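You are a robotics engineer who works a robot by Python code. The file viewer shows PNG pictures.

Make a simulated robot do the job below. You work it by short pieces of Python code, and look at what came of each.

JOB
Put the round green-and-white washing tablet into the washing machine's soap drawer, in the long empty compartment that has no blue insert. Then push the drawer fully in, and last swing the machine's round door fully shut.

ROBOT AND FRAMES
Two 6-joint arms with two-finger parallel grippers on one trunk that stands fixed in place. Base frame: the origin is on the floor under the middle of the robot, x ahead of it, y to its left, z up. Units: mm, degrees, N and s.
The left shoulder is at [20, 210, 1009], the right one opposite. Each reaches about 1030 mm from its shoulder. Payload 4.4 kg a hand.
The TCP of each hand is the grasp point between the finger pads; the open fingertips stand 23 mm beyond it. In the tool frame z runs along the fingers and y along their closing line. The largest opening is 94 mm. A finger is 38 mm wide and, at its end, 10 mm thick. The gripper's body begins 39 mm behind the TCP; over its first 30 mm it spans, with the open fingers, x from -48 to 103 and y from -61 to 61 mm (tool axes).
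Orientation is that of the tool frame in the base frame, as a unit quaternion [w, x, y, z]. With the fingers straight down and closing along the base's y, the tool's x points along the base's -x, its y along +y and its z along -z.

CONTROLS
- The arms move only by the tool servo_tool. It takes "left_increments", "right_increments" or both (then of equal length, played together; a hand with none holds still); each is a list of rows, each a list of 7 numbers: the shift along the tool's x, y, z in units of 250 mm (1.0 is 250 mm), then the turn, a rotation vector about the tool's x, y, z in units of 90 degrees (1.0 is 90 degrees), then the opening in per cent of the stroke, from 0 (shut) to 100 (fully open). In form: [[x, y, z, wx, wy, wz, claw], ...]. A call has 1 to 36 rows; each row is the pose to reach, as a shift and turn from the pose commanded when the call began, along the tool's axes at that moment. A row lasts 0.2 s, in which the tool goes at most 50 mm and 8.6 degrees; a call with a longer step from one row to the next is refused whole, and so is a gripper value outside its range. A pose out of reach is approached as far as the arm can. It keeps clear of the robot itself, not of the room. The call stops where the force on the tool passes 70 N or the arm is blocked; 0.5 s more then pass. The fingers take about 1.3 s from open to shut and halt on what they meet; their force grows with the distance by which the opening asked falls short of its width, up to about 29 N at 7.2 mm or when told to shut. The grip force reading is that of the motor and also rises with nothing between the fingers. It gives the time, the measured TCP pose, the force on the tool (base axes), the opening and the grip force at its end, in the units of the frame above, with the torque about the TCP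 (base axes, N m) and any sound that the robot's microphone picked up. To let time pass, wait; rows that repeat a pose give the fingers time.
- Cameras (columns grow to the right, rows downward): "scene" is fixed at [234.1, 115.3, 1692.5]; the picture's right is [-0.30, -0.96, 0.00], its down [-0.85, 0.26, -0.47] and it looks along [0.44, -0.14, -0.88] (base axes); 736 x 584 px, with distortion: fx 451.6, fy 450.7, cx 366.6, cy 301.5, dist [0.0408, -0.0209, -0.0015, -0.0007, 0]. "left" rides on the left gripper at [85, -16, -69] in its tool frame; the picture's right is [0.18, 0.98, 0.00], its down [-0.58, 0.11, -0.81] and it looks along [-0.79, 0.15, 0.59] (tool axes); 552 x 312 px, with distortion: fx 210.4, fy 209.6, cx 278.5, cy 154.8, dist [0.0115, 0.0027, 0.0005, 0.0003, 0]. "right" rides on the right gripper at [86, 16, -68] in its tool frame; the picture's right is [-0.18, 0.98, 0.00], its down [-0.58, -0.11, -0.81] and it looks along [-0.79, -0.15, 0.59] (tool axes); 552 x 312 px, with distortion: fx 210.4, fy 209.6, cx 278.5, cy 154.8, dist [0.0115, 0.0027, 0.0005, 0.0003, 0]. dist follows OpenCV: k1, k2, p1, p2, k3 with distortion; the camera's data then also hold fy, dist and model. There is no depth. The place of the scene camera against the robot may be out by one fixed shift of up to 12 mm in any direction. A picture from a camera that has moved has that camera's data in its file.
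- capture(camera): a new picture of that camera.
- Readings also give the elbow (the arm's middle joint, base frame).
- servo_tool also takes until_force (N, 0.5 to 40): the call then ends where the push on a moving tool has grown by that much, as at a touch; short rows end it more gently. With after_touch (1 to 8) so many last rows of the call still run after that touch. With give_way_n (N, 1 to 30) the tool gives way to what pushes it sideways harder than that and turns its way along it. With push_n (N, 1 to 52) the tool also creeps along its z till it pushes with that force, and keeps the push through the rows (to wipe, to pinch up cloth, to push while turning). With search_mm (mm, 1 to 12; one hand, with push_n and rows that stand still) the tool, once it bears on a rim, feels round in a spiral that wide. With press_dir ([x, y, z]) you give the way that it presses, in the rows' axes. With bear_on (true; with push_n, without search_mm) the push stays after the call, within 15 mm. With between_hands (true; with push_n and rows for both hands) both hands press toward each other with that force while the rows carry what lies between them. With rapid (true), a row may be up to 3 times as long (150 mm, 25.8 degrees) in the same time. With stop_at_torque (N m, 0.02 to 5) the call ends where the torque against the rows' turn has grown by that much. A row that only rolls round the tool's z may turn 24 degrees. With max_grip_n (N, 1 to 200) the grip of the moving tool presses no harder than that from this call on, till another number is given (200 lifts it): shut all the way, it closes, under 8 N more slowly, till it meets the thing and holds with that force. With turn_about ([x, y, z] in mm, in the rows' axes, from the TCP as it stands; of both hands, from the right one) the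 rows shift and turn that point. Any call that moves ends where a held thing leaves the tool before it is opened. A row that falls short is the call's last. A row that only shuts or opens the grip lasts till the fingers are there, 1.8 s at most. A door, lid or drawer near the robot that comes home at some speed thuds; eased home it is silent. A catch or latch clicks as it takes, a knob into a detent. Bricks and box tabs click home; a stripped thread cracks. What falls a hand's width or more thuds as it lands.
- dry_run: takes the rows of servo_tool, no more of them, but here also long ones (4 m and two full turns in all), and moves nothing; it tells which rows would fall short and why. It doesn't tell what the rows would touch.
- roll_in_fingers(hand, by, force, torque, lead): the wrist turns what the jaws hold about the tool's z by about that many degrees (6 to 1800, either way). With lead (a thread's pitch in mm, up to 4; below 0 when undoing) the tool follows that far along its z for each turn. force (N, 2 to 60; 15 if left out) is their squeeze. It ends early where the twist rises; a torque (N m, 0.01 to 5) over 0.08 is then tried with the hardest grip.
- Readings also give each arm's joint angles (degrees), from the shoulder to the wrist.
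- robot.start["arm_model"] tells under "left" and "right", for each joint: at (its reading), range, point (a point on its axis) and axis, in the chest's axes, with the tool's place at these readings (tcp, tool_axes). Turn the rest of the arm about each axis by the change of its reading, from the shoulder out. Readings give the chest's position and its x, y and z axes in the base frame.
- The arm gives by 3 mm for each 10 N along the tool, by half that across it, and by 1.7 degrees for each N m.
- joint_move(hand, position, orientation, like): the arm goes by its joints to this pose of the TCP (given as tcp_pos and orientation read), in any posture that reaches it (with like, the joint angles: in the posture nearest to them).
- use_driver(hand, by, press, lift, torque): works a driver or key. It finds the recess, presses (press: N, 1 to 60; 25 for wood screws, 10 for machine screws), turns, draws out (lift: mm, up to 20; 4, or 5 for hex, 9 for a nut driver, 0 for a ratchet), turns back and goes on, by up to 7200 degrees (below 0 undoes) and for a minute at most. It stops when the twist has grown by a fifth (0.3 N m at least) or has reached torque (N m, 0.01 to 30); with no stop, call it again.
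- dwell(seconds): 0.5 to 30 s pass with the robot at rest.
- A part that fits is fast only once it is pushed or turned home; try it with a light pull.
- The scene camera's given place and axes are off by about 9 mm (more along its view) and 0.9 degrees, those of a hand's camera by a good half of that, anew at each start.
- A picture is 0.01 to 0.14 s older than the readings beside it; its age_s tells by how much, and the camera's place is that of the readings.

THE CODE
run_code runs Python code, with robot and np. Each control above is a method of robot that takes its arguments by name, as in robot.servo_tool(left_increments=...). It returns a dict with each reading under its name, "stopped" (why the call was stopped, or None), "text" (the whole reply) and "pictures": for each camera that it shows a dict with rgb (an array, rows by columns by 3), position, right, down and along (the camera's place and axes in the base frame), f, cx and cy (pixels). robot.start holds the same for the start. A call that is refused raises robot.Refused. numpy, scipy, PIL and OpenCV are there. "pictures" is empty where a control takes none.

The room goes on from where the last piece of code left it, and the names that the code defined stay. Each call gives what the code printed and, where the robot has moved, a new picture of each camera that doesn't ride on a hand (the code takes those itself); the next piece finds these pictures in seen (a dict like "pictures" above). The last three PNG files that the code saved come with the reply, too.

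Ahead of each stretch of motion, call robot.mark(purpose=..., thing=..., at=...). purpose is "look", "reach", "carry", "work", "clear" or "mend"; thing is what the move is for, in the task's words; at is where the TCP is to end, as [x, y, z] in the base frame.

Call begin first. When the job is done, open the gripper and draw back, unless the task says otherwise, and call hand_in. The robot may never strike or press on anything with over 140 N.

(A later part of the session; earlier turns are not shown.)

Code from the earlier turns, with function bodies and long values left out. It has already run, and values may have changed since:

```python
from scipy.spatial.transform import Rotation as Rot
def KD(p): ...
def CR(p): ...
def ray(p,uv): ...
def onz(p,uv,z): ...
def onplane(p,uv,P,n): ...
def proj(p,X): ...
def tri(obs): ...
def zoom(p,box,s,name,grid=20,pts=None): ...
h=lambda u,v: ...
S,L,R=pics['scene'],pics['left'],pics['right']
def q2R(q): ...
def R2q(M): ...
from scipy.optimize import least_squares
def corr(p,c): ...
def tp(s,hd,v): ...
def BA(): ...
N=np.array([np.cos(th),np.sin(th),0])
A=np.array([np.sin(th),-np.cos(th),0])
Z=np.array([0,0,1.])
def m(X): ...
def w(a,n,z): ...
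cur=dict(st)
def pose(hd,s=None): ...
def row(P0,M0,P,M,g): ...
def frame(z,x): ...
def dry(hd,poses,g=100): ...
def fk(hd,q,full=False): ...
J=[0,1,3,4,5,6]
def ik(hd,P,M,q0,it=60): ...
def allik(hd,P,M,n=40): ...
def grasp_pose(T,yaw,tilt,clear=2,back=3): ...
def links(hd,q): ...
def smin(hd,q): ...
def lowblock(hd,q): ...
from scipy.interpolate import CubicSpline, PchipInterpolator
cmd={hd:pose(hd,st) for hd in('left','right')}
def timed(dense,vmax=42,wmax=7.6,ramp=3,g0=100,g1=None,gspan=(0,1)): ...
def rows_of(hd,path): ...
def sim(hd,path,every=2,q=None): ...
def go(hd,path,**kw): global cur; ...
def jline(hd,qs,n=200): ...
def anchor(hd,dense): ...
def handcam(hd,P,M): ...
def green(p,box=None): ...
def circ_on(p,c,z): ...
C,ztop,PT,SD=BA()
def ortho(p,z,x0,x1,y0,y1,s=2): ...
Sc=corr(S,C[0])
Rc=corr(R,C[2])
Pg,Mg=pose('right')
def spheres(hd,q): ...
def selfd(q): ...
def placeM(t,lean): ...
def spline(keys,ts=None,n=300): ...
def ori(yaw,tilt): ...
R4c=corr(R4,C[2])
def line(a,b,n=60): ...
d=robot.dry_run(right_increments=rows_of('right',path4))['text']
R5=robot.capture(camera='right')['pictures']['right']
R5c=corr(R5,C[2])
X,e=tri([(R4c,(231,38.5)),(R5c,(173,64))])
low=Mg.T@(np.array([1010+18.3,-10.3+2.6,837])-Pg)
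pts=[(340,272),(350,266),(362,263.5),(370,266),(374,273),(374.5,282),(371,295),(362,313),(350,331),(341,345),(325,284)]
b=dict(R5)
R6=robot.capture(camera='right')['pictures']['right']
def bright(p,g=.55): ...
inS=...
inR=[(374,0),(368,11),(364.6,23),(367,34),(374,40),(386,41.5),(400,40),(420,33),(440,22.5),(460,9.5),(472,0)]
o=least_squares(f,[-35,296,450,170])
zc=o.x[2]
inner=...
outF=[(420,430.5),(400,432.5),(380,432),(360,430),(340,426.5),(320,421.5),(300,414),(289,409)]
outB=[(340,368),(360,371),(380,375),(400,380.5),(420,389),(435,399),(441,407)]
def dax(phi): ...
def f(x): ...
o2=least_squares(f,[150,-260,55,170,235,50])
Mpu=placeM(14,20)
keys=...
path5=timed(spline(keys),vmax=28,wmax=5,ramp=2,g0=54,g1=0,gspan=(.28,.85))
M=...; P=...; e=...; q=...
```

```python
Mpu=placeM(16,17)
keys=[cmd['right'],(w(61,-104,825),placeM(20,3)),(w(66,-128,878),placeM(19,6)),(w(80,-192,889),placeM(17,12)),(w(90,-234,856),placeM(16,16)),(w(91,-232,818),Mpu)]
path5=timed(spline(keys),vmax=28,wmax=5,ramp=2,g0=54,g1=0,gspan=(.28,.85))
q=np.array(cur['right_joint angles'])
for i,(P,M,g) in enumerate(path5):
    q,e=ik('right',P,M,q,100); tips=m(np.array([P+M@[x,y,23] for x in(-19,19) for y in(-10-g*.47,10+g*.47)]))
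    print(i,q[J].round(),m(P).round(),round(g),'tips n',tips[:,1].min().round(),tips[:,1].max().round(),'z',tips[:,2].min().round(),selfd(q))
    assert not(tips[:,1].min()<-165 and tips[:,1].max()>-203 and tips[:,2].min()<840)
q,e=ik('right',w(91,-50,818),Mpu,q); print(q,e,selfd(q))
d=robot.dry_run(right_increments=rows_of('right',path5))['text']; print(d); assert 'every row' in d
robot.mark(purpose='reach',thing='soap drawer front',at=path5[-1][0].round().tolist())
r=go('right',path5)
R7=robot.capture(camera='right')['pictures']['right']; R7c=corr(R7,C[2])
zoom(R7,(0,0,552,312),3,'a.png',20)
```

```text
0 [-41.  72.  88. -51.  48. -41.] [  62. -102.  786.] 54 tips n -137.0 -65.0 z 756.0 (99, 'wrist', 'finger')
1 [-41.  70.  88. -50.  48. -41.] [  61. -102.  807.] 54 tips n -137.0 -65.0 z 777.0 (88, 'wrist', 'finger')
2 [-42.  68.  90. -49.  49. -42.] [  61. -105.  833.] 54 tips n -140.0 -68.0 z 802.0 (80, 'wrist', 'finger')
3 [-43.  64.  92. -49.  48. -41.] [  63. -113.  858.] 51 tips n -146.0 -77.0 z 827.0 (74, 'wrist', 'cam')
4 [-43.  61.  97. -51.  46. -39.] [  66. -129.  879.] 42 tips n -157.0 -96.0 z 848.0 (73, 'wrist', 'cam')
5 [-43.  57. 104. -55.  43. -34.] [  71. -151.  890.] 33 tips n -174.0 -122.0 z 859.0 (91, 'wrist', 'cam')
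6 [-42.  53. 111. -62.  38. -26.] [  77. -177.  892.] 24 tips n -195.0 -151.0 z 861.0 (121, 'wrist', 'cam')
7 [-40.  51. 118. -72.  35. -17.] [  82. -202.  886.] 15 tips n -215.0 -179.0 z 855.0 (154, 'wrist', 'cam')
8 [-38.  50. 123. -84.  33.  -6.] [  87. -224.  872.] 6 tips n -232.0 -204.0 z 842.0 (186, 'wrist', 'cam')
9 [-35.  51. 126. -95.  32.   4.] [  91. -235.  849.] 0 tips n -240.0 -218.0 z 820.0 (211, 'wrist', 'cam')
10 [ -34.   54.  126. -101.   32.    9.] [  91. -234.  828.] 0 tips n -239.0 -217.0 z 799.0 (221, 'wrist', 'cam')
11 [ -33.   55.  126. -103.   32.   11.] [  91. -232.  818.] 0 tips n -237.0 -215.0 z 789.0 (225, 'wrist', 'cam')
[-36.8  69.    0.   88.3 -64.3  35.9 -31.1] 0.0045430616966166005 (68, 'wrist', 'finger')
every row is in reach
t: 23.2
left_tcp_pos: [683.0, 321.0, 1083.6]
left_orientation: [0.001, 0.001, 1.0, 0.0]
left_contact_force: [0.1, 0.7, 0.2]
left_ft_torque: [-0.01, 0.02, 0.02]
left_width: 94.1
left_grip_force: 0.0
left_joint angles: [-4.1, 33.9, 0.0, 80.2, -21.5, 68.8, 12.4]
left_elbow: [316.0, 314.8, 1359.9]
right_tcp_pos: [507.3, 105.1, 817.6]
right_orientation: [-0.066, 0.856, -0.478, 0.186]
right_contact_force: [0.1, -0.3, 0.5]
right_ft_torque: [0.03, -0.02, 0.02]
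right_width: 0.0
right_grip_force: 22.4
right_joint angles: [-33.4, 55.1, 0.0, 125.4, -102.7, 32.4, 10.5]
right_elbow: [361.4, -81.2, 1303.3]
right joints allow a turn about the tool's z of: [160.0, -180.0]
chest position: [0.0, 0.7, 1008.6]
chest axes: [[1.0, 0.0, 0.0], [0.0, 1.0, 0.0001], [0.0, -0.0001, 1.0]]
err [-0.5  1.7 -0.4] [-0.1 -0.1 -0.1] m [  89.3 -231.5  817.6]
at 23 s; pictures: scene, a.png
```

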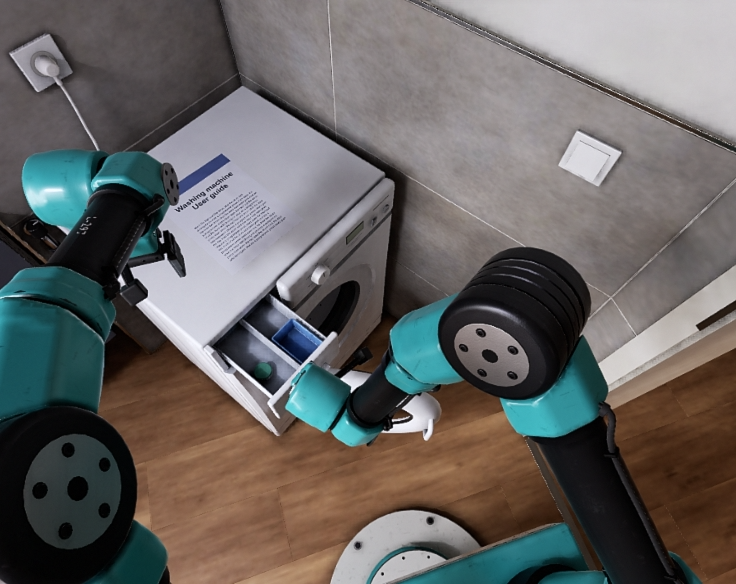

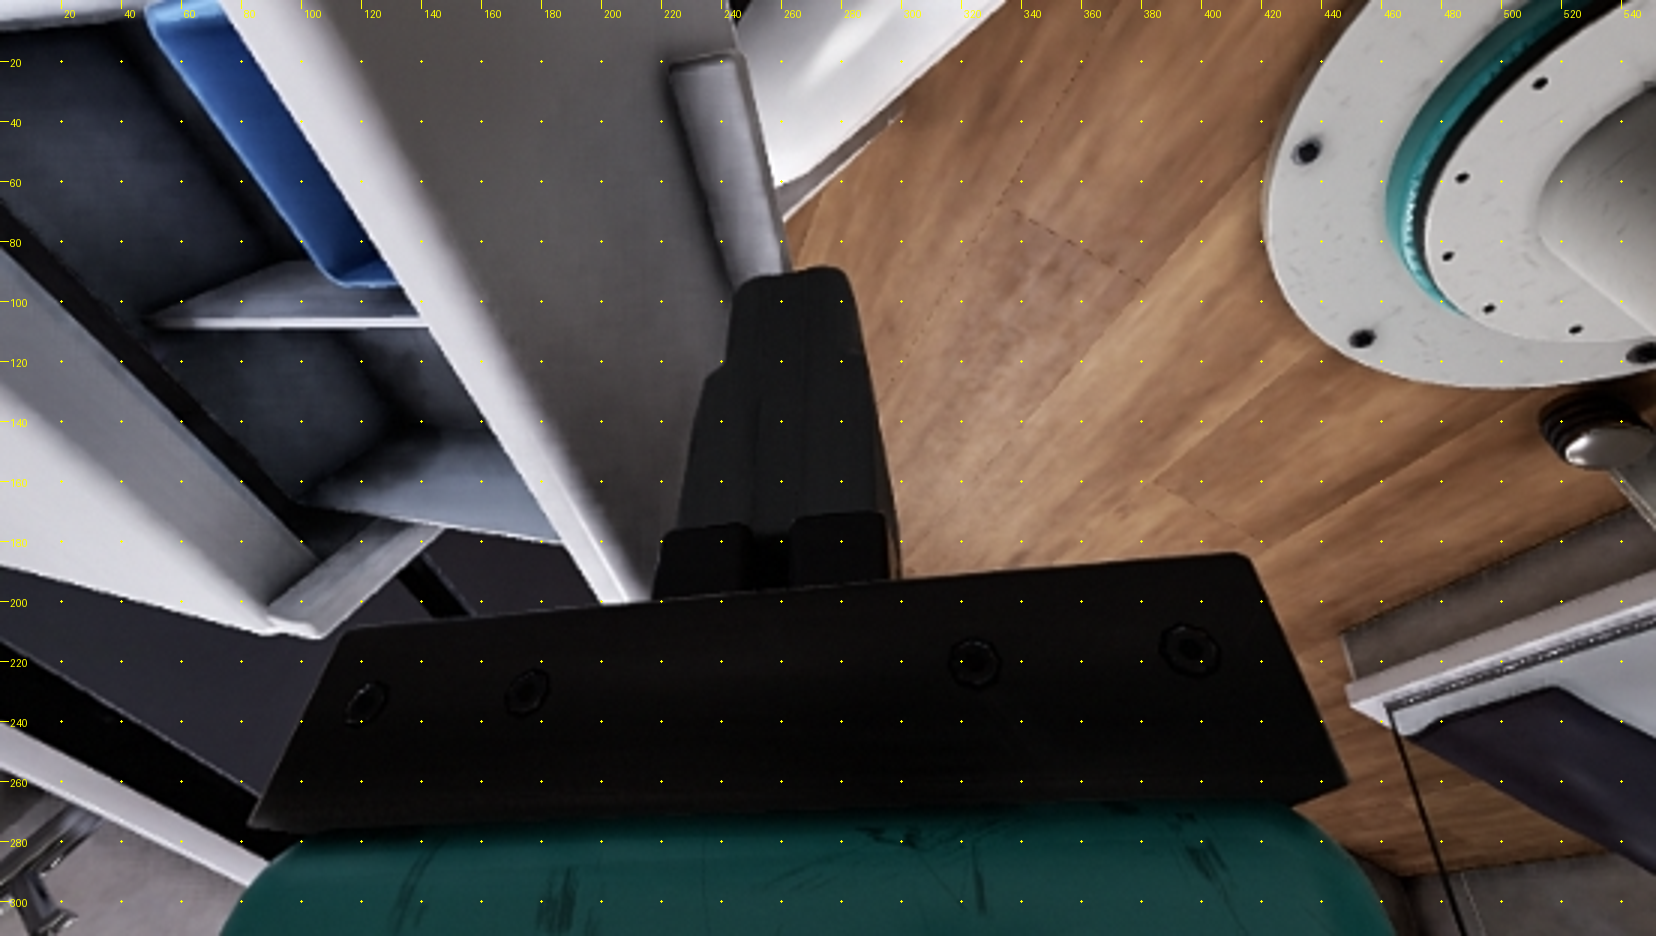

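```python
pa=timed(line(cmd['right'],(w(91,-82,818),Mpu)),vmax=15,ramp=2,g0=0)
d=robot.dry_run(right_increments=rows_of('right',pa+[(w(91,-40,818),Mpu,0)]))['text']; print(d); assert 'every row' in d
robot.mark(purpose='work',thing='push the soap drawer fully in',at=w(91,-52,818).round().tolist())
r=go('right',pa)
if not r['stopped'] and np.linalg.norm(r['right_contact_force'])<25:
    pb=timed(line(cmd['right'],(w(91,-40,818),Mpu)),vmax=4.5,ramp=0,g0=0) if False else [(w(91,n,818),Mpu,0) for n in np.linspace(-82,-40,13)[1:]]
    r=go('right',pb,until_force=18)
R8=robot.capture(camera='right')['pictures']['right']; R8c=corr(R8,C[2])
zoom(R8,(0,0,552,312),3,'a.png',20)
L8=robot.capture(camera='left')['pictures']['left']; zoom(L8,(40,0,320,100),4,'b.png')
```

```text
every row is in reach
t: 26.0
left_tcp_pos: [682.9, 321.0, 1083.6]
left_orientation: [0.001, 0.001, 1.0, 0.0]
left_contact_force: [0.4, 0.2, -0.4]
left_ft_torque: [-0.04, -0.02, -0.03]
left_width: 94.1
left_grip_force: 0.0
left_joint angles: [-4.1, 33.9, 0.0, 80.2, -21.5, 68.8, 12.4]
left_elbow: [316.0, 314.8, 1359.9]
right_tcp_pos: [630.7, 186.6, 817.0]
right_orientation: [-0.066, 0.856, -0.478, 0.185]
right_contact_force: [-1.3, -1.4, 0.2]
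right_ft_torque: [-0.02, 0.04, 0.04]
right_width: 0.0
right_grip_force: 22.4
right_joint angles: [-36.5, 65.9, 0.0, 96.3, -71.0, 33.9, -23.3]
right_elbow: [376.6, -15.4, 1242.5]
right joints allow a turn about the tool's z of: [190.0, -150.0]
chest position: [0.0, 0.8, 1008.6]
chest axes: [[1.0, 0.0, 0.0], [0.0, 1.0, 0.0], [0.0, 0.0, 1.0]]
err [-1.5 -0.7 -1. ] [-0.1  0.  -0.1] m [ 90.7 -83.6 817. ]
t: 28.6
left_tcp_pos: [682.7, 321.4, 1083.6]
left_orientation: [0.001, 0.0, 1.0, 0.0]
left_contact_force: [-0.3, 0.3, 0.1]
left_ft_torque: [-0.03, 0.0, -0.01]
left_width: 94.1
left_grip_force: 0.1
left_joint angles: [-4.1, 33.9, 0.0, 80.2, -21.5, 68.8, 12.4]
left_elbow: [316.0, 314.8, 1359.9]
right_tcp_pos: [653.6, 201.3, 817.3]
right_orientation: [-0.059, 0.858, -0.477, 0.181]
right_contact_force: [-3.6, -4.9, 1.3]
right_ft_torque: [-0.12, 0.15, 0.06]
right_width: 0.0
right_grip_force: 22.5
right_joint angles: [-37.0, 68.7, 0.0, 88.8, -63.3, 36.3, -32.1]
right_elbow: [379.4, -2.8, 1225.4]
right joints allow a turn about the tool's z of: [200.0, -140.0]
chest position: [-0.1, 0.8, 1008.6]
chest axes: [[1.0, 0.0001, 0.0001], [-0.0001, 1.0, 0.0001], [-0.0001, -0.0001, 1.0]]
heard: click
stopped in row 11 (right hand): the force on the tool changed by as much as was asked; the commanded pose now lies on the row's line, as far along as the tool got
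err [-13.4  -9.5  -0.7] [-0.6  0.8  0. ] m [ 91.4 -56.4 817.3]
at 29 s; pictures: scene, a.png, b.png
```

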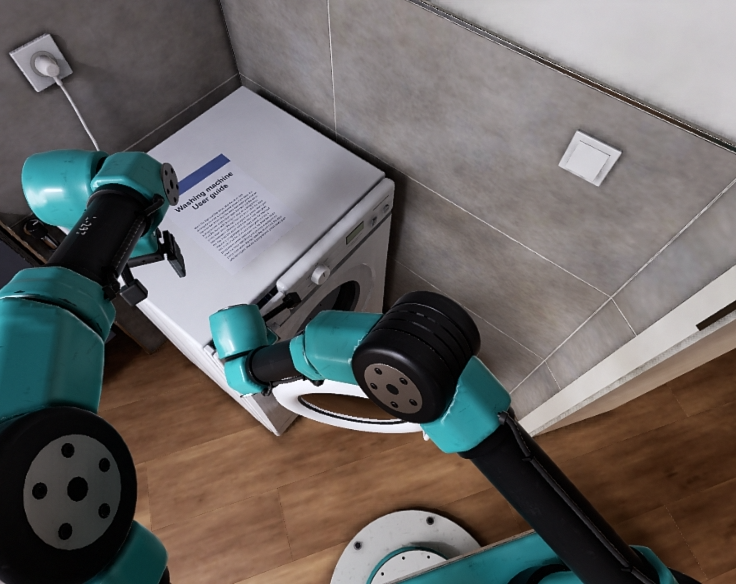

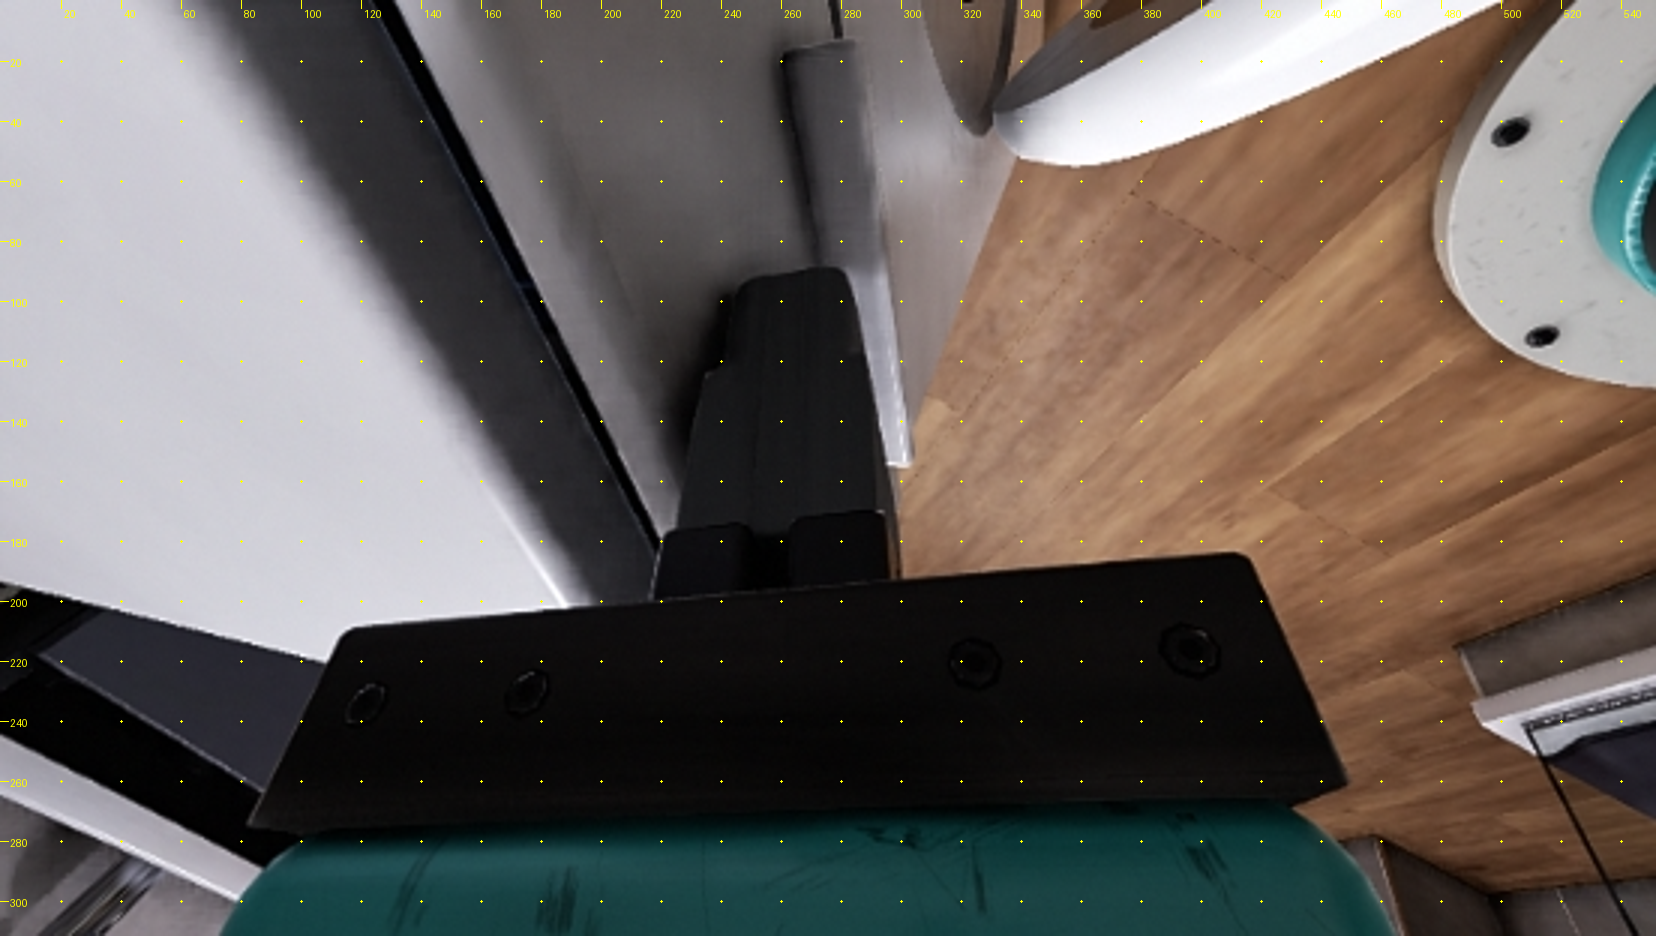

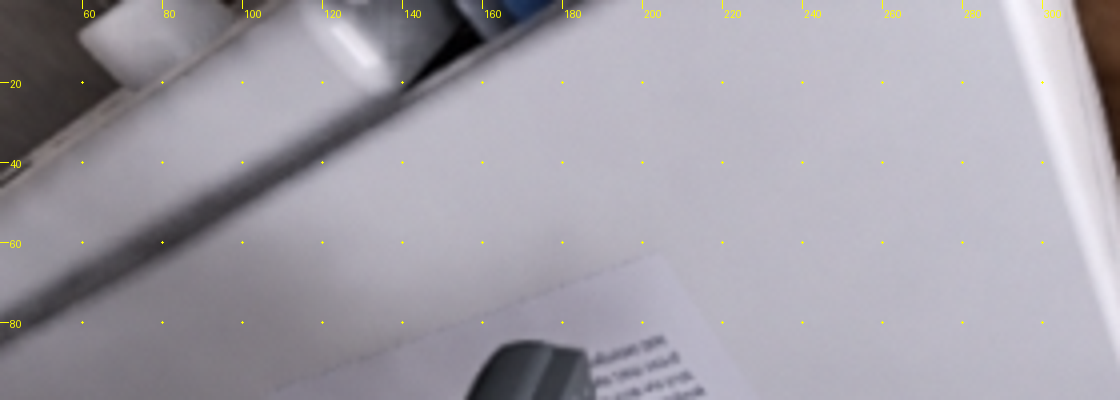

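```python
S8=robot.capture(camera='scene')['pictures']['scene']
sil=[(Sc,uv) for uv in outF+outB+[(438,419),(310,392.5),(330,392.7),(350,394.7),(370,398),(390,403.5),(405,410)]]+[(R8c,uv) for uv in [(500,0),(460,16.5),(420,34),(390,48),(362,55),(340,52),(331,40),(335,29),(350,16),(370,0)]]+[(R7c,(335,0)),(R7c,(300,36))]
rays=[ray(p,uv) for p,uv in sil]; tt=np.linspace(150,1700,1500)
def f(x,pw):
    e,nn=dax(x[2]); c=w(x[0],x[1],x[6]); r=[]
    for o,d in rays:
        X=o+tt[:,None]*d-c; hh=X@nn; rho=np.hypot(X@e,X[:,2])
        r.append((((np.abs(rho-x[3])/x[4])**pw+(np.abs(hh)/x[5])**pw)**(1/pw)).min()*30-30)
    return np.r_[r,(x[6]-445)/5]
for pw in (2,3):
    o3=least_squares(f,[170,-240,60,200,40,28,445],args=(pw,)); print(pw,'a,n,phi,R,rr,rt,z',o3.x,o3.cost,o3.fun)
    if pw==2: D=o3.x
e,nn=dax(D[2]); c=w(D[0],D[1],D[6])
ring=np.array([c+D[3]*(np.cos(t)*e+np.sin(t)*Z)-D[5]*nn for t in np.radians(np.arange(0,360,15))])
zoom(S8,(190,270,450,450),5,'a.png',10,proj(Sc,ring))
zoom(S,(260,340,450,450),7,'b.png',10,proj(Sc,ring))
```

```text
2 a,n,phi,R,rr,rt,z [ 175.2 -248.6   59.4  188.4   44.2   27.1  453.3] 188.43890204260697 [  1.5   1.6   1.6   1.7   1.3   0.7  -1.5  -0.9   2.7   1.1   0.7   0.9
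   0.2   0.3   0.4  -3.5  -3.4  -1.5  -0.9  -1.2  -0.5   0.6  -2.3  -4.3
  -4.4  -1.5  -1.3  -0.9   4.8   4.5  -4.9 -12.1   0.2   7.8   1.7]
3 a,n,phi,R,rr,rt,z [ 174.9 -248.7   59.5  189.7   39.2   25.   452.8] 214.5940067390215 [  0.2   1.    1.3   1.7   1.3   0.4  -2.2  -2.1   2.6   1.1   0.7   0.7
  -0.4  -0.1   1.8  -2.9  -3.6  -1.5  -0.9  -1.2  -0.6   0.2  -3.   -5.
  -5.2  -2.6  -2.6   1.    5.    3.6  -4.5 -11.1   2.3  10.5   1.6]
at 29 s; pictures: a.png, b.png
```

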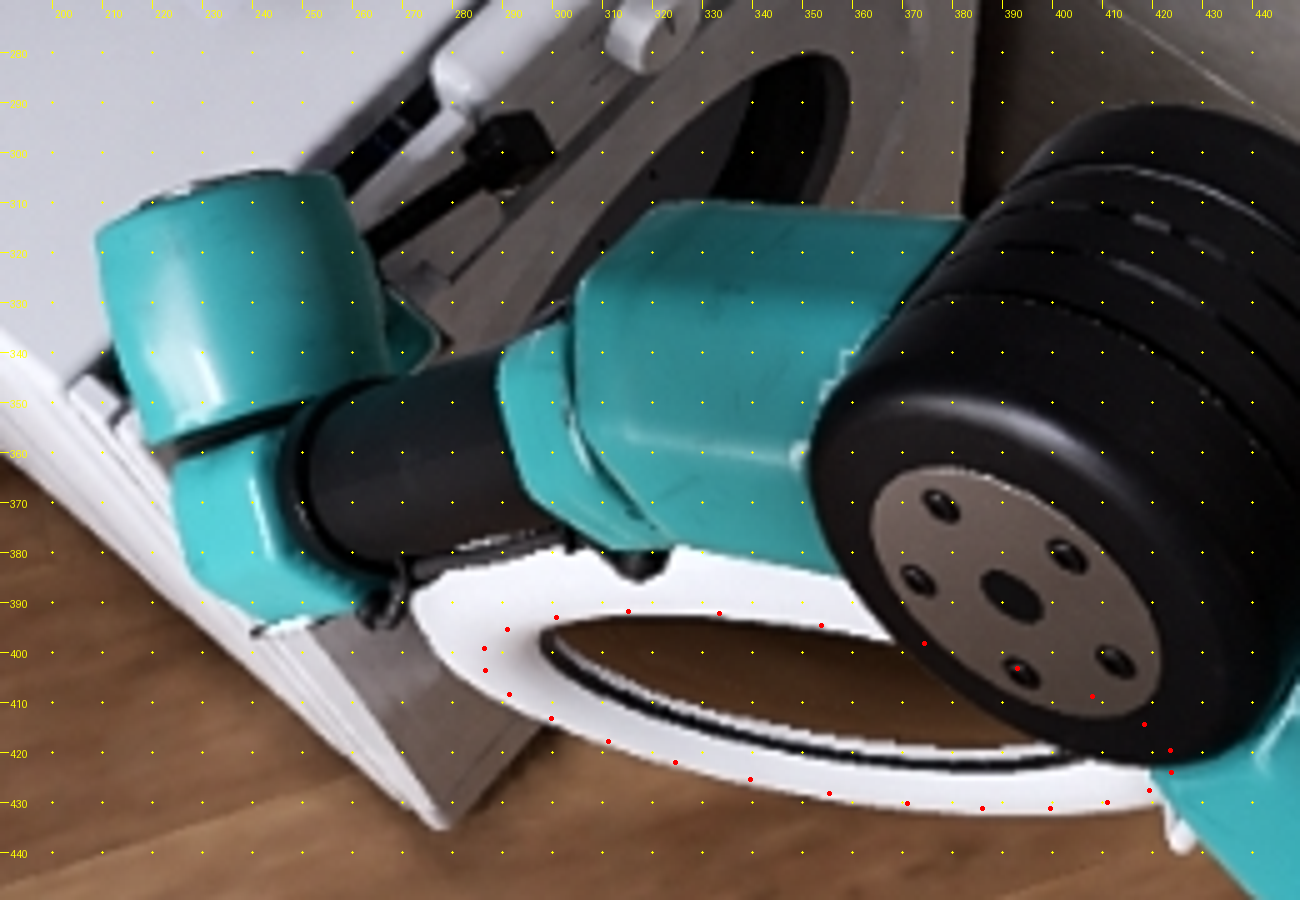

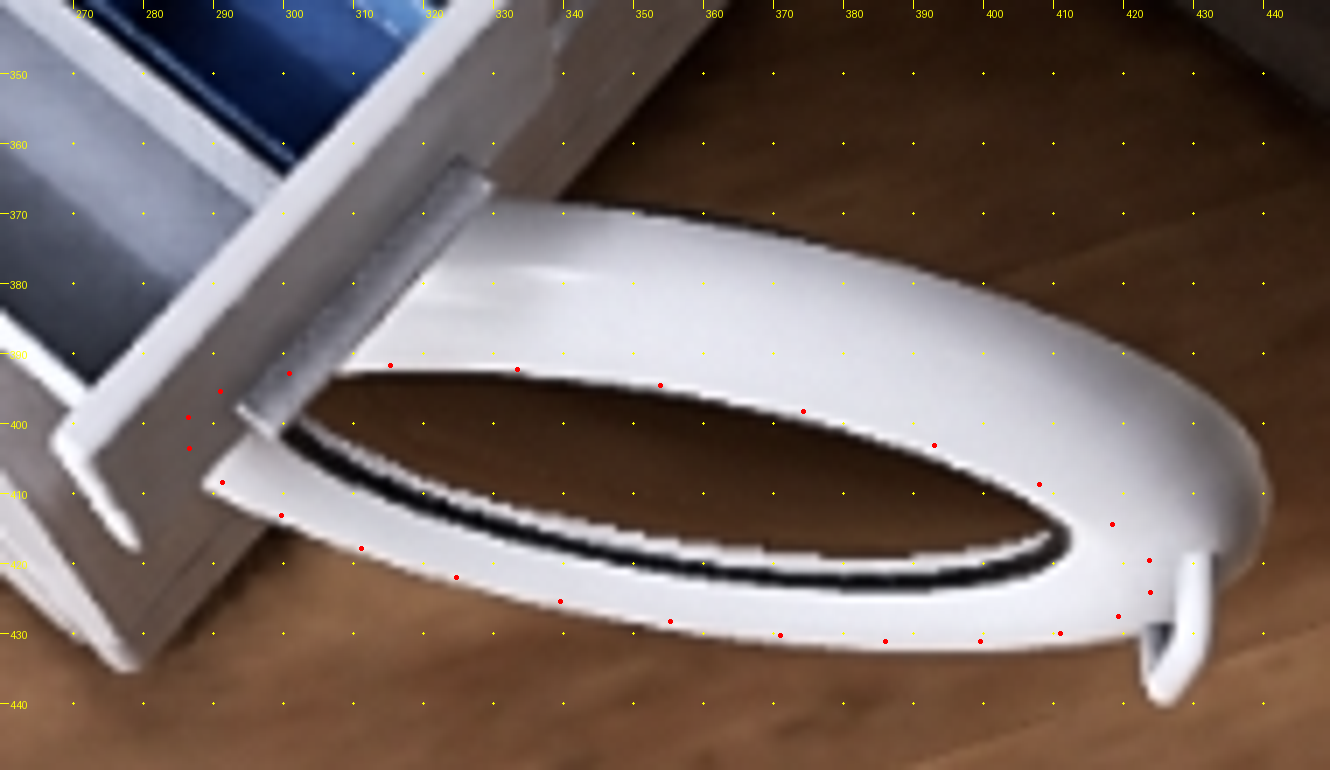

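```python
cmd['right']=(w(91,-55,818),Mpu)
Hn=w(63.3,-43.6,0); ZC=450.; PH0=59.4
def doorc(phi):
    e,nn=dax(phi); return Hn+233.7*e-8.4*nn+ZC*Z,e,nn
print(m(doorc(PH0)[0]),m(doorc(0)[0]))
c,e,nn=doorc(PH0)
for uv in [(430,418.5),(424,429)]:
    X=onplane(Sc,uv,c-24*nn,nn)-c; print('handle root',X@e,X[2])
def box(x,y,z,n=4): return np.array([[a,b,cc] for a in np.linspace(*x,n) for b in np.linspace(*y,n) for cc in np.linspace(*z,n)])
BODY=np.vstack([box((-28,28),(-53,53),(-100,-39),6),box((-48,-28),(-35,35),(-105,-58)),box((68,106),(-3,35),(-92,-52)),box((30,80),(8,24),(-115,-85))])
FING=np.vstack([box((-19,19),(-9.5,9.5),(2,22.5),5),box((-19,19),(-12,12),(-39,2),5)])
def doord(X,phi):
    c,e,nn=doorc(phi); X=X-c; hh=X@nn; rho=np.hypot(X@e,X[:,2])
    qx=np.maximum(rho-205,0); return np.hypot(qx,hh)-27
def hori(yawd,tilt,yawx):
    z=np.array([np.cos(np.radians(yawd)),np.sin(np.radians(yawd)),0])*np.sin(np.radians(tilt))-Z*np.cos(np.radians(tilt))
    ax=np.cross(-Z,z); ax/=np.linalg.norm(ax)
    return Rot.from_rotvec(ax*np.radians(tilt)).as_matrix()@ori(yawx,0)
def doorpose(phi,M,gap=0,al=148,dz=118):
    c,e,nn=doorc(phi); tip=M@np.array([0,0,23]); F=FING@M.T
    return c+(al-tip@e)*e+(dz-tip[2])*Z-(27+gap+(F@nn).max())*nn
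qn=np.array(cur['right_joint angles'])
for phi,cands in [(PH0,[(yd,t,yx) for yd in(-25,-45,-60) for t in(25,35,45) for yx in(-56,-90,-115)]),(0,[(yd,t,yx) for yd in(20,0,-15) for t in(35,45,52) for yx in(-56,)])]:
    for yd,t,yx in cands:
        M=hori(yd,t,yx);P=doorpose(phi,M); q,er=ik('right',doorpose(phi,M,30 if phi else 0),M,[-10,70,0,110,-120,40,40],200)
        print(phi,(yd,t,yx),q[J].round(),'e%.1f s%.0f'%(er,smin('right',q)),'clear %.0f'%doord(P+BODY@M.T,phi).min(),'nmax %.0f'%m(P+BODY@M.T)[:,1].max(),'f1',links('right',q)['fore1'].round())
```

```text
[ 175. -249.  450.] [297. -52. 450.]
handle root 196.5179208958879 61.81738305618728
handle root 197.19177860132172 -67.20954561863323
59.4 (-25, 25, -56) [  -2.   79.  136. -147.   65.   32.] e0.0 s103 clear 8 nmax -360 f1 [ 303. -106.  750.]
59.4 (-25, 25, -90) [  -1.   79.  136. -147.   65.   65.] e0.0 s103 clear 8 nmax -353 f1 [ 306. -107.  749.]
59.4 (-25, 25, -115) [  -1.   79.  136. -147.   64.   89.] e0.0 s103 clear 2 nmax -355 f1 [ 311. -109.  749.]
59.4 (-25, 35, -56) [  -3.   84.  137. -147.   78.   35.] e0.0 s100 clear 18 nmax -364 f1 [280. -95. 735.]
59.4 (-25, 35, -90) [  -3.   83.  137. -147.   78.   68.] e0.0 s101 clear 19 nmax -359 f1 [283. -96. 734.]
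59.4 (-25, 35, -115) [  -2.   83.  136. -147.   77.   93.] e0.0 s102 clear 12 nmax -362 f1 [287. -98. 734.]
59.4 (-25, 45, -56) [  -4.   88.  136. -146.   91.   37.] e0.0 s91 clear 28 nmax -368 f1 [260. -85. 715.]
59.4 (-25, 45, -90) [  -3.   88.  136. -146.   91.   71.] e0.0 s92 clear 28 nmax -364 f1 [262. -86. 715.]
59.4 (-25, 45, -115) [  -3.   87.  136. -146.   90.   95.] e0.0 s93 clear 22 nmax -369 f1 [266. -88. 714.]
59.4 (-45, 25, -56) [  -7.   79.  135. -134.   60.   27.] e0.0 s96 clear -1 nmax -352 f1 [313. -77. 757.]
59.4 (-45, 25, -90) [  -7.   79.  134. -134.   60.   60.] e0.0 s96 clear 0 nmax -343 f1 [316. -79. 757.]
59.4 (-45, 25, -115) [  -6.   78.  134. -134.   59.   84.] e0.0 s96 clear -8 nmax -342 f1 [321. -81. 757.]
59.4 (-45, 35, -56) [ -11.   82.  134. -129.   70.   29.] e0.0 s100 clear 8 nmax -352 f1 [294. -57. 745.]
59.4 (-45, 35, -90) [ -10.   82.  134. -130.   70.   63.] e0.0 s100 clear 8 nmax -345 f1 [298. -58. 744.]
59.4 (-45, 35, -115) [ -10.   82.  134. -130.   70.   87.] e0.0 s100 clear 0 nmax -345 f1 [301. -60. 744.]
59.4 (-45, 45, -56) [ -14.   86.  133. -124.   80.   32.] e0.0 s101 clear 16 nmax -352 f1 [278. -38. 727.]
59.4 (-45, 45, -90) [ -13.   86.  133. -125.   80.   65.] e0.0 s102 clear 16 nmax -345 f1 [281. -39. 727.]
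59.4 (-45, 45, -115) [ -13.   86.  133. -125.   79.   90.] e0.0 s102 clear 9 nmax -347 f1 [283. -40. 726.]
59.4 (-60, 25, -56) [ -11.   78.  133. -124.   55.   21.] e0.0 s88 clear -7 nmax -343 f1 [323. -59. 762.]
59.4 (-60, 25, -90) [ -10.   78.  133. -123.   55.   54.] e0.0 s88 clear -6 nmax -335 f1 [327. -60. 761.]
59.4 (-60, 25, -115) [ -10.   78.  132. -123.   55.   78.] e0.0 s88 clear -16 nmax -332 f1 [331. -62. 761.]
59.4 (-60, 35, -56) [ -15.   82.  132. -117.   63.   21.] e0.0 s93 clear 0 nmax -341 f1 [309. -31. 749.]
59.4 (-60, 35, -90) [ -15.   81.  131. -117.   63.   55.] e0.0 s93 clear -1 nmax -332 f1 [313. -33. 749.]
59.4 (-60, 35, -115) [ -14.   81.  131. -117.   63.   79.] e0.0 s94 clear -10 nmax -331 f1 [316. -34. 748.]
59.4 (-60, 45, -56) [ -19.   85.  129. -109.   70.   22.] e0.0 s99 clear 7 nmax -339 f1 [296.  -6. 731.]
59.4 (-60, 45, -90) [ -18.   85.  129. -110.   71.   55.] e0.0 s99 clear 5 nmax -330 f1 [300.  -8. 731.]
59.4 (-60, 45, -115) [ -18.   85.  129. -110.   71.   80.] e0.0 s99 clear -0 nmax -330 f1 [301.  -9. 731.]
0 (20, 35, -56) [   9.   83.   68. -164.    5.   29.] e15.7 s14 clear 4 nmax -77 f1 [ 695. -208.  703.]
0 (20, 45, -56) [  10.   83.   68. -164.   13.   51.] e105.1 s30 clear 13 nmax -89 f1 [ 691. -220.  692.]
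0 (20, 52, -56) [  11.   84.   70. -164.   22.   58.] e140.4 s48 clear 20 nmax -97 f1 [ 675. -226.  674.]
0 (0, 35, -56) [   5.   83.   75. -139.   21.    1.] e0.0 s43 clear -9 nmax -69 f1 [ 662. -150.  699.]
0 (0, 45, -56) [   7.   84.   76. -161.   29.   20.] e0.0 s61 clear 0 nmax -79 f1 [ 653. -167.  680.]
0 (0, 52, -56) [   8.   85.   76. -164.   36.   27.] e22.6 s73 clear 7 nmax -86 f1 [ 645. -172.  664.]
0 (-15, 35, -56) [   1.   84.   75. -124.   30.  -12.] e0.0 s52 clear -18 nmax -61 f1 [ 658. -109.  699.]
0 (-15, 45, -56) [   3.   85.   77. -141.   38.    2.] e0.0 s71 clear -11 nmax -68 f1 [ 643. -119.  678.]
0 (-15, 52, -56) [   3.   87.   77. -150.   45.    9.] e0.0 s85 clear -6 nmax -73 f1 [ 633. -122.  661.]
at 29 s; pictures: none, as the robot has not moved
```

```python
for phi,cands in [(PH0,[(yd,t,yx) for yd in(-15,-25,-35) for t in(30,38) for yx in(-146,-170)]),(30,[(yd,t,yx) for yd in(0,-12,-25) for t in(30,38) for yx in(-146,-160)]),(0,[(yd,t,yx) for yd in(34,15,5,-5) for t in(20,28,35,42) for yx in(-146,)])]:
    for yd,t,yx in cands:
        M=hori(yd,t,yx);P=doorpose(phi,M,0,152,112); q,er=ik('right',doorpose(phi,M,30 if phi==PH0 else 0,152,112),M,[-10,70,0,110,-100,40,80],200)
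        print(phi,(yd,t,yx),q[J].round(),'e%.1f s%.0f'%(er,smin('right',q)),'clear %.0f'%doord(P+BODY@M.T,phi).min(),'nmax %.0f'%m(P+BODY@M.T)[:,1].max(),'f1',links('right',q)['fore1'].round(),'el',m(links('right',q)['elbow']).round())
```

```text
59.4 (-15, 30, -146) [   3.   82.  137. -156.   74.  124.] e0.0 s104 clear 24 nmax -380 f1 [ 288. -122.  731.] el [ 364. -440. 1022.]
59.4 (-15, 30, -170) [   3.   82.  137. -156.   74.  148.] e0.0 s104 clear 32 nmax -374 f1 [ 286. -121.  731.] el [ 362. -439. 1021.]
59.4 (-15, 38, -146) [   3.   86.  137. -157.   85.  125.] e0.0 s96 clear 31 nmax -386 f1 [ 269. -117.  715.] el [ 359. -436.  993.]
59.4 (-15, 38, -170) [   3.   86.  137. -157.   85.  149.] e0.0 s96 clear 38 nmax -380 f1 [ 267. -116.  715.] el [ 357. -435.  992.]
59.4 (-25, 30, -146) [  -1.   82.  136. -148.   72.  123.] e0.0 s103 clear 21 nmax -374 f1 [ 291. -105.  736.] el [ 340. -423. 1034.]
59.4 (-25, 30, -170) [  -1.   82.  137. -148.   72.  147.] e0.0 s103 clear 30 nmax -367 f1 [ 289. -104.  736.] el [ 338. -422. 1034.]
59.4 (-25, 38, -146) [  -2.   85.  136. -148.   83.  125.] e0.0 s98 clear 29 nmax -378 f1 [274. -96. 722.] el [ 327. -414. 1010.]
59.4 (-25, 38, -170) [  -2.   86.  136. -147.   83.  149.] e0.0 s97 clear 37 nmax -372 f1 [272. -95. 723.] el [ 325. -413. 1010.]
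59.4 (-35, 30, -146) [  -5.   82.  136. -140.   69.  121.] e0.0 s102 clear 18 nmax -367 f1 [297. -88. 741.] el [ 317. -409. 1047.]
59.4 (-35, 30, -170) [  -5.   82.  136. -140.   70.  145.] e0.0 s102 clear 28 nmax -360 f1 [295. -87. 741.] el [ 315. -408. 1047.]
59.4 (-35, 38, -146) [  -6.   85.  135. -138.   79.  123.] e0.0 s100 clear 25 nmax -370 f1 [280. -75. 729.] el [ 297. -397. 1028.]
59.4 (-35, 38, -170) [  -7.   85.  135. -138.   79.  148.] e0.0 s100 clear 34 nmax -362 f1 [279. -74. 729.] el [ 295. -396. 1027.]
30 (0, 30, -146) [  13.   73.  110. -163.   39.  111.] e0.0 s83 clear 30 nmax -271 f1 [ 487. -215.  715.] el [ 435. -513. 1066.]
30 (0, 30, -160) [  13.   73.  110. -163.   39.  125.] e0.0 s83 clear 29 nmax -265 f1 [ 488. -215.  715.] el [ 435. -512. 1066.]
30 (0, 38, -146) [  14.   75.  111. -164.   48.  116.] e31.9 s98 clear 36 nmax -278 f1 [ 472. -218.  698.] el [ 440. -516. 1049.]
30 (0, 38, -160) [  14.   75.  111. -164.   48.  130.] e31.8 s98 clear 36 nmax -273 f1 [ 472. -218.  698.] el [ 440. -516. 1049.]
30 (-12, 30, -146) [  10.   74.  111. -154.   43.  105.] e0.0 s88 clear 26 nmax -264 f1 [ 482. -190.  718.] el [ 420. -496. 1069.]
30 (-12, 30, -160) [  10.   74.  111. -154.   43.  119.] e0.0 s88 clear 24 nmax -258 f1 [ 483. -190.  718.] el [ 420. -496. 1069.]
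30 (-12, 38, -146) [  11.   75.  112. -160.   53.  110.] e0.0 s104 clear 32 nmax -270 f1 [ 467. -189.  702.] el [ 422. -496. 1051.]
30 (-12, 38, -160) [  11.   75.  112. -160.   53.  124.] e0.0 s104 clear 32 nmax -264 f1 [ 468. -189.  702.] el [ 422. -495. 1051.]
30 (-25, 30, -146) [   7.   74.  111. -143.   47.   99.] e0.0 s88 clear 19 nmax -256 f1 [ 482. -164.  722.] el [ 401. -478. 1072.]
30 (-25, 30, -160) [   7.   74.  111. -143.   47.  112.] e0.0 s88 clear 17 nmax -249 f1 [ 482. -164.  722.] el [ 401. -478. 1072.]
30 (-25, 38, -146) [   7.   76.  112. -148.   56.  103.] e0.0 s103 clear 25 nmax -259 f1 [ 467. -158.  706.] el [ 400. -473. 1055.]
30 (-25, 38, -160) [   7.   76.  112. -148.   56.  117.] e0.0 s103 clear 24 nmax -253 f1 [ 467. -158.  706.] el [ 400. -473. 1055.]
0 (34, 20, -146) [ -2.  85.  60. -25.  21. -12.] e0.0 s31 clear 13 nmax -79 f1 [737. -91. 755.] el [ 327. -414. 1014.]
0 (34, 28, -146) [  3.  82.  73. -76.   2.  34.] e3.1 s0 clear 21 nmax -91 f1 [ 678. -140.  718.] el [ 365. -441. 1022.]
0 (34, 35, -146) [   9.   83.   68. -139.   -5.   92.] e14.6 s-0 clear 28 nmax -101 f1 [ 692. -212.  696.] el [ 399. -470.  996.]
0 (34, 42, -146) [  11.   84.   64. -164.   -7.  115.] e44.3 s-8 clear 34 nmax -111 f1 [ 707. -235.  694.] el [ 406. -477.  984.]
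0 (15, 20, -146) [ -1.  84.  68. -60.  16.  20.] e0.0 s18 clear 6 nmax -77 f1 [699. -94. 735.] el [ 335. -419. 1022.]
0 (15, 28, -146) [   5.   82.   74. -120.   10.   74.] e0.0 s21 clear 14 nmax -88 f1 [ 671. -162.  705.] el [ 378. -451. 1015.]
0 (15, 35, -146) [   9.   83.   71. -160.   10.  111.] e0.0 s24 clear 21 nmax -97 f1 [ 679. -202.  695.] el [ 397. -468. 1002.]
0 (15, 42, -146) [  10.   83.   70. -164.   14.  129.] e62.7 s33 clear 28 nmax -106 f1 [ 681. -215.  687.] el [ 402. -473.  993.]
0 (5, 20, -146) [ -1.  84.  70. -72.  18.  31.] e0.0 s22 clear 1 nmax -75 f1 [691. -94. 729.] el [ 336. -420. 1022.]
0 (5, 28, -146) [   4.   82.   75. -118.   15.   73.] e0.0 s29 clear 8 nmax -84 f1 [ 667. -145.  706.] el [ 369. -444. 1017.]
0 (5, 35, -146) [   7.   83.   75. -146.   17.   97.] e0.0 s39 clear 14 nmax -92 f1 [ 664. -173.  693.] el [ 385. -457. 1007.]
0 (5, 42, -146) [   8.   83.   74. -164.   22.  113.] e0.4 s49 clear 21 nmax -100 f1 [ 661. -187.  682.] el [ 392. -463.  998.]
0 (-5, 20, -146) [ -1.  84.  70. -76.  22.  35.] e0.0 s27 clear -4 nmax -72 f1 [689. -88. 727.] el [ 332. -417. 1020.]
0 (-5, 28, -146) [   2.   83.   75. -114.   21.   68.] e0.0 s35 clear 2 nmax -80 f1 [ 665. -126.  707.] el [ 358. -435. 1018.]
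0 (-5, 35, -146) [   4.   83.   76. -136.   24.   88.] e0.0 s48 clear 8 nmax -87 f1 [ 656. -146.  693.] el [ 371. -445. 1010.]
0 (-5, 42, -146) [   6.   84.   76. -151.   29.  100.] e0.0 s61 clear 14 nmax -93 f1 [ 649. -156.  680.] el [ 377. -450. 1000.]
at 29 s; pictures: none, as the robot has not moved
```

```python
def doorM(phi):
    yd=float(PchipInterpolator([-5,0,30,PH0,70],[0,0,-17,-25,-25])(phi)); t=np.interp(phi,[0,PH0],[38,32])
    z=hori(yd,t,0)[:,2]; return frame(z,-dax(max(phi,0)*.5)[1])
def dp(phi,gap=0): M=doorM(phi); return doorpose(phi,M,gap,152,112),M
pre=dp(PH0,32)
qpre,e=ik('right',*pre,[-1,82,0,137,-148,72,147],200); print(qpre,e,m(pre[0]))
Ps=[cmd['right'][0],w(96,-125,812),w(122,-290,755),w(150,-400,645),pre[0]]
ts=np.r_[0,np.cumsum(np.linalg.norm(np.diff(Ps,axis=0),axis=1))]; fP=CubicSpline(ts,Ps,bc_type='natural')
z0=Mpu[:,2]; yd0=np.degrees(np.arctan2(z0[1],z0[0])); t0=np.degrees(np.arccos(-z0[2]))
def yawx(M,yd,t): 
    D_=hori(yd,t,0).T@M; return -np.degrees(np.arctan2(D_[1,0],D_[0,0]))
yx0=yawx(Mpu,yd0,t0); yx1=yawx(pre[1],-25,32); yx1=yx1-360 if yx1>0 else yx1; print(yd0,t0,yx0,yx1)
dense=[]
for s in np.linspace(0,1,300):
    k=float(PchipInterpolator([0,.08,.25,.9,1],[0,.015,.17,.93,1])(s))
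    dense.append((fP(s*ts[-1]),hori(yd0+(-25-yd0)*k,t0+(32-t0)*k,yx0+(yx1-yx0)*k)))
path6=timed(dense,vmax=36,wmax=7.3,ramp=3,g0=0)
q=np.array(cur['right_joint angles'])
for i,(P,M,g) in enumerate(path6):
    q,e=ik('right',P,M,q,100); sp=spheres('right',q)
    print(i,q[J].round(),round(e,1),m(P).round(),'door %.0f %.0f arm %.0f'%(doord(P+FING@M.T,PH0).min(),doord(P+BODY@M.T,PH0).min(),min(doord(a[None],PH0)[0]-r_ for a,r_,n_ in sp if n_ in('fore','f1','wrist','elbow'))),selfd(q)[0])
for phi in (59,50,40,30,20,10,5,0,-3):
    P,M=dp(phi); q,e=ik('right',P,M,q,100); print(phi,q[J].round(),round(e,1),round(smin('right',q)),m(P).round(),'clear %.0f'%doord(P+BODY@M.T,phi).min(),'amax',max(m(a)[0]+r_ for a,r_,n_ in spheres('right',q)).round())
print(robot.dry_run(right_increments=rows_of('right',path6+[(*dp(p),0) for p in (59,50,40,30,20,10,5,0,-3)]))['text'])
```

```text
[  -1.6   83.1    0.   136.7 -147.9   75.3  149.3] 0.00027320736294084185 [ 176.  -425.1  581.5]
-9.312473569110406 22.68543188853551 -58.29482518955389 -171.50643499721937
0 [-37.  67.  92. -68.  35. -27.] 0.0 [ 92. -65. 817.] door 165 186 arm 228 81
1 [-36.  66.  97. -72.  34. -21.] 0.0 [ 93. -84. 816.] door 155 179 arm 221 98
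2 [-35.  63. 104. -80.  33. -10.] 0.0 [  95. -114.  813.] door 140 170 arm 212 126
3 [-34.  61. 110. -88.  33.   5.] 0.0 [  98. -143.  809.] door 125 162 arm 203 155
4 [-33.  60. 115. -95.  33.  19.] 0.0 [ 102. -170.  804.] door 113 156 arm 195 182
5 [ -32.   59.  119. -102.   34.   33.] 0.0 [ 106. -197.  797.] door 101 151 arm 186 211
6 [ -30.   59.  123. -108.   36.   45.] 0.0 [ 110. -221.  788.] door 91 147 arm 178 237
7 [ -29.   59.  127. -113.   38.   57.] 0.0 [ 114. -244.  779.] door 83 143 arm 171 262
8 [ -28.   59.  130. -118.   40.   69.] 0.0 [ 118. -265.  769.] door 77 138 arm 164 278
9 [ -26.   60.  132. -122.   43.   79.] 0.0 [ 121. -285.  758.] door 71 132 arm 158 286
10 [ -25.   61.  135. -126.   46.   90.] 0.0 [ 124. -305.  745.] door 65 126 arm 152 289
11 [ -23.   63.  137. -129.   49.  100.] 0.0 [ 128. -324.  732.] door 59 119 arm 147 291
12 [ -22.   64.  138. -132.   53.  110.] 0.0 [ 131. -342.  716.] door 54 110 arm 141 292
13 [ -20.   67.  140. -135.   56.  119.] 0.0 [ 134. -360.  700.] door 51 103 arm 135 296
14 [ -17.   70.  140. -138.   60.  128.] 0.0 [ 139. -376.  681.] door 48 95 arm 129 302
15 [ -14.   73.  141. -140.   65.  135.] 0.0 [ 145. -392.  659.] door 45 87 arm 121 310
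16 [ -10.   77.  140. -143.   69.  142.] 0.0 [ 154. -406.  633.] door 42 78 arm 111 324
17 [  -6.   80.  139. -145.   72.  147.] 0.0 [ 165. -416.  607.] door 37 68 arm 100 329
18 [  -3.   82.  137. -147.   74.  149.] 0.0 [ 172. -422.  590.] door 34 62 arm 92 329
19 [  -2.   83.  137. -148.   75.  149.] 0.0 [ 176. -425.  582.] door 32 59 arm 88 329
59 [   1.   81.  134. -149.   72.  145.] 0.0 106 [ 206. -408.  581.] clear 32 amax 431.0
50 [   6.   78.  129. -151.   67.  134.] 0.0 110 [ 260. -380.  581.] clear 31 amax 464.0
40 [   8.   76.  121. -153.   59.  124.] 0.0 108 [ 314. -340.  581.] clear 30 amax 483.0
30 [   9.   75.  112. -154.   51.  115.] 0.0 98 [ 361. -290.  581.] clear 27 amax 488.0
20 [   9.   76.  101. -155.   41.  108.] 0.0 84 [ 398. -234.  581.] clear 25 amax 487.0
10 [   9.   79.   89. -155.   31.  103.] 0.0 65 [ 426. -173.  580.] clear 22 amax 479.0
5 [   8.   81.   82. -153.   26.   99.] 0.0 56 [ 435. -140.  580.] clear 20 amax 478.0
0 [   6.   83.   76. -148.   23.   92.] 0.0 49 [ 441. -107.  580.] clear 16 amax 484.0
-3 [   5.   85.   72. -143.   21.   88.] 0.0 44 [443. -87. 580.] clear 13 amax 486.0
every row is in reach
at 29 s; pictures: scene
```

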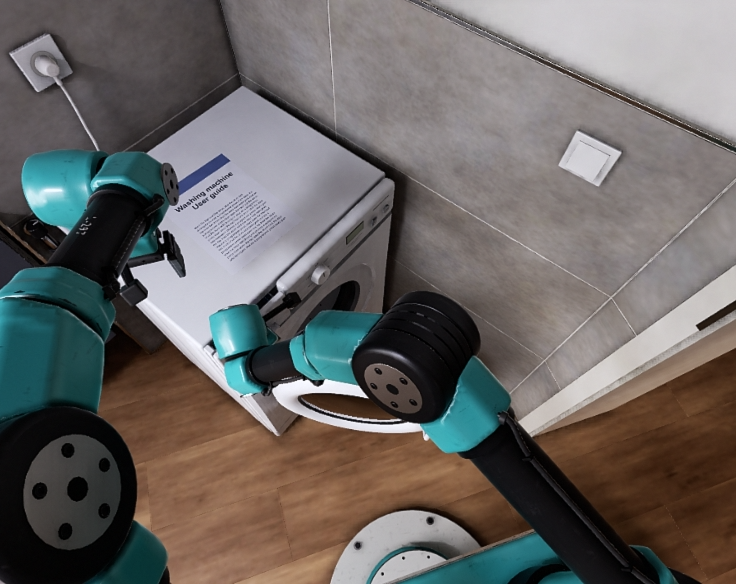

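```python
robot.mark(purpose='reach',thing="washing machine's round door",at=pre[0].round().tolist())
r=go('right',path6)
R9=robot.capture(camera='right')['pictures']['right']; R9c=corr(R9,C[2])
c,e,nn=doorc(PH0)
ringpts=lambda c,e,nn:np.array([c+rr*(np.cos(t)*e+np.sin(t)*Z)-hh*nn for t in np.radians(np.arange(-20,100,4)) for rr,hh in((148,15),(190,27))]+[c+152*e+112*Z-27*nn+d for d in (0*e,e,-e,Z,-Z)])
zoom(R9,(0,0,552,312),3,'a.png',20,proj(R9c,ringpts(c,e,nn)))
S9=robot.capture(camera='scene')['pictures']['scene']; zoom(S9,(190,250,350,400),6,'b.png',0)
```

```text
t: 33.1
left_tcp_pos: [682.9, 321.3, 1083.5]
left_orientation: [0.001, 0.001, 1.0, -0.001]
left_contact_force: [-1.2, 0.3, -0.7]
left_ft_torque: [0.01, 0.01, 0.04]
left_width: 94.1
left_grip_force: 0.1
left_joint angles: [-4.1, 33.9, 0.0, 80.2, -21.5, 68.8, 12.4]
left_elbow: [316.0, 314.8, 1359.9]
right_tcp_pos: [395.0, -74.4, 579.9]
right_orientation: [0.24, -0.072, 0.959, -0.135]
right_contact_force: [0.0, -0.2, 0.6]
right_ft_torque: [0.0, 0.0, 0.0]
right_width: 0.0
right_grip_force: 22.3
right_joint angles: [-1.9, 83.3, 0.0, 136.6, -147.7, 75.2, 149.4]
right_elbow: [487.9, -199.5, 1026.1]
right joints allow a turn about the tool's z of: [20.0, -320.0]
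chest position: [0.0, 0.8, 1008.6]
chest axes: [[1.0, 0.0, 0.0], [0.0, 1.0, 0.0], [0.0, 0.0, 1.0]]
err [-0.3  0.7 -1.6] [-0.1  0.1  0.1] m [ 175.3 -425.   579.9]
at 33 s; pictures: scene, a.png, b.png
```

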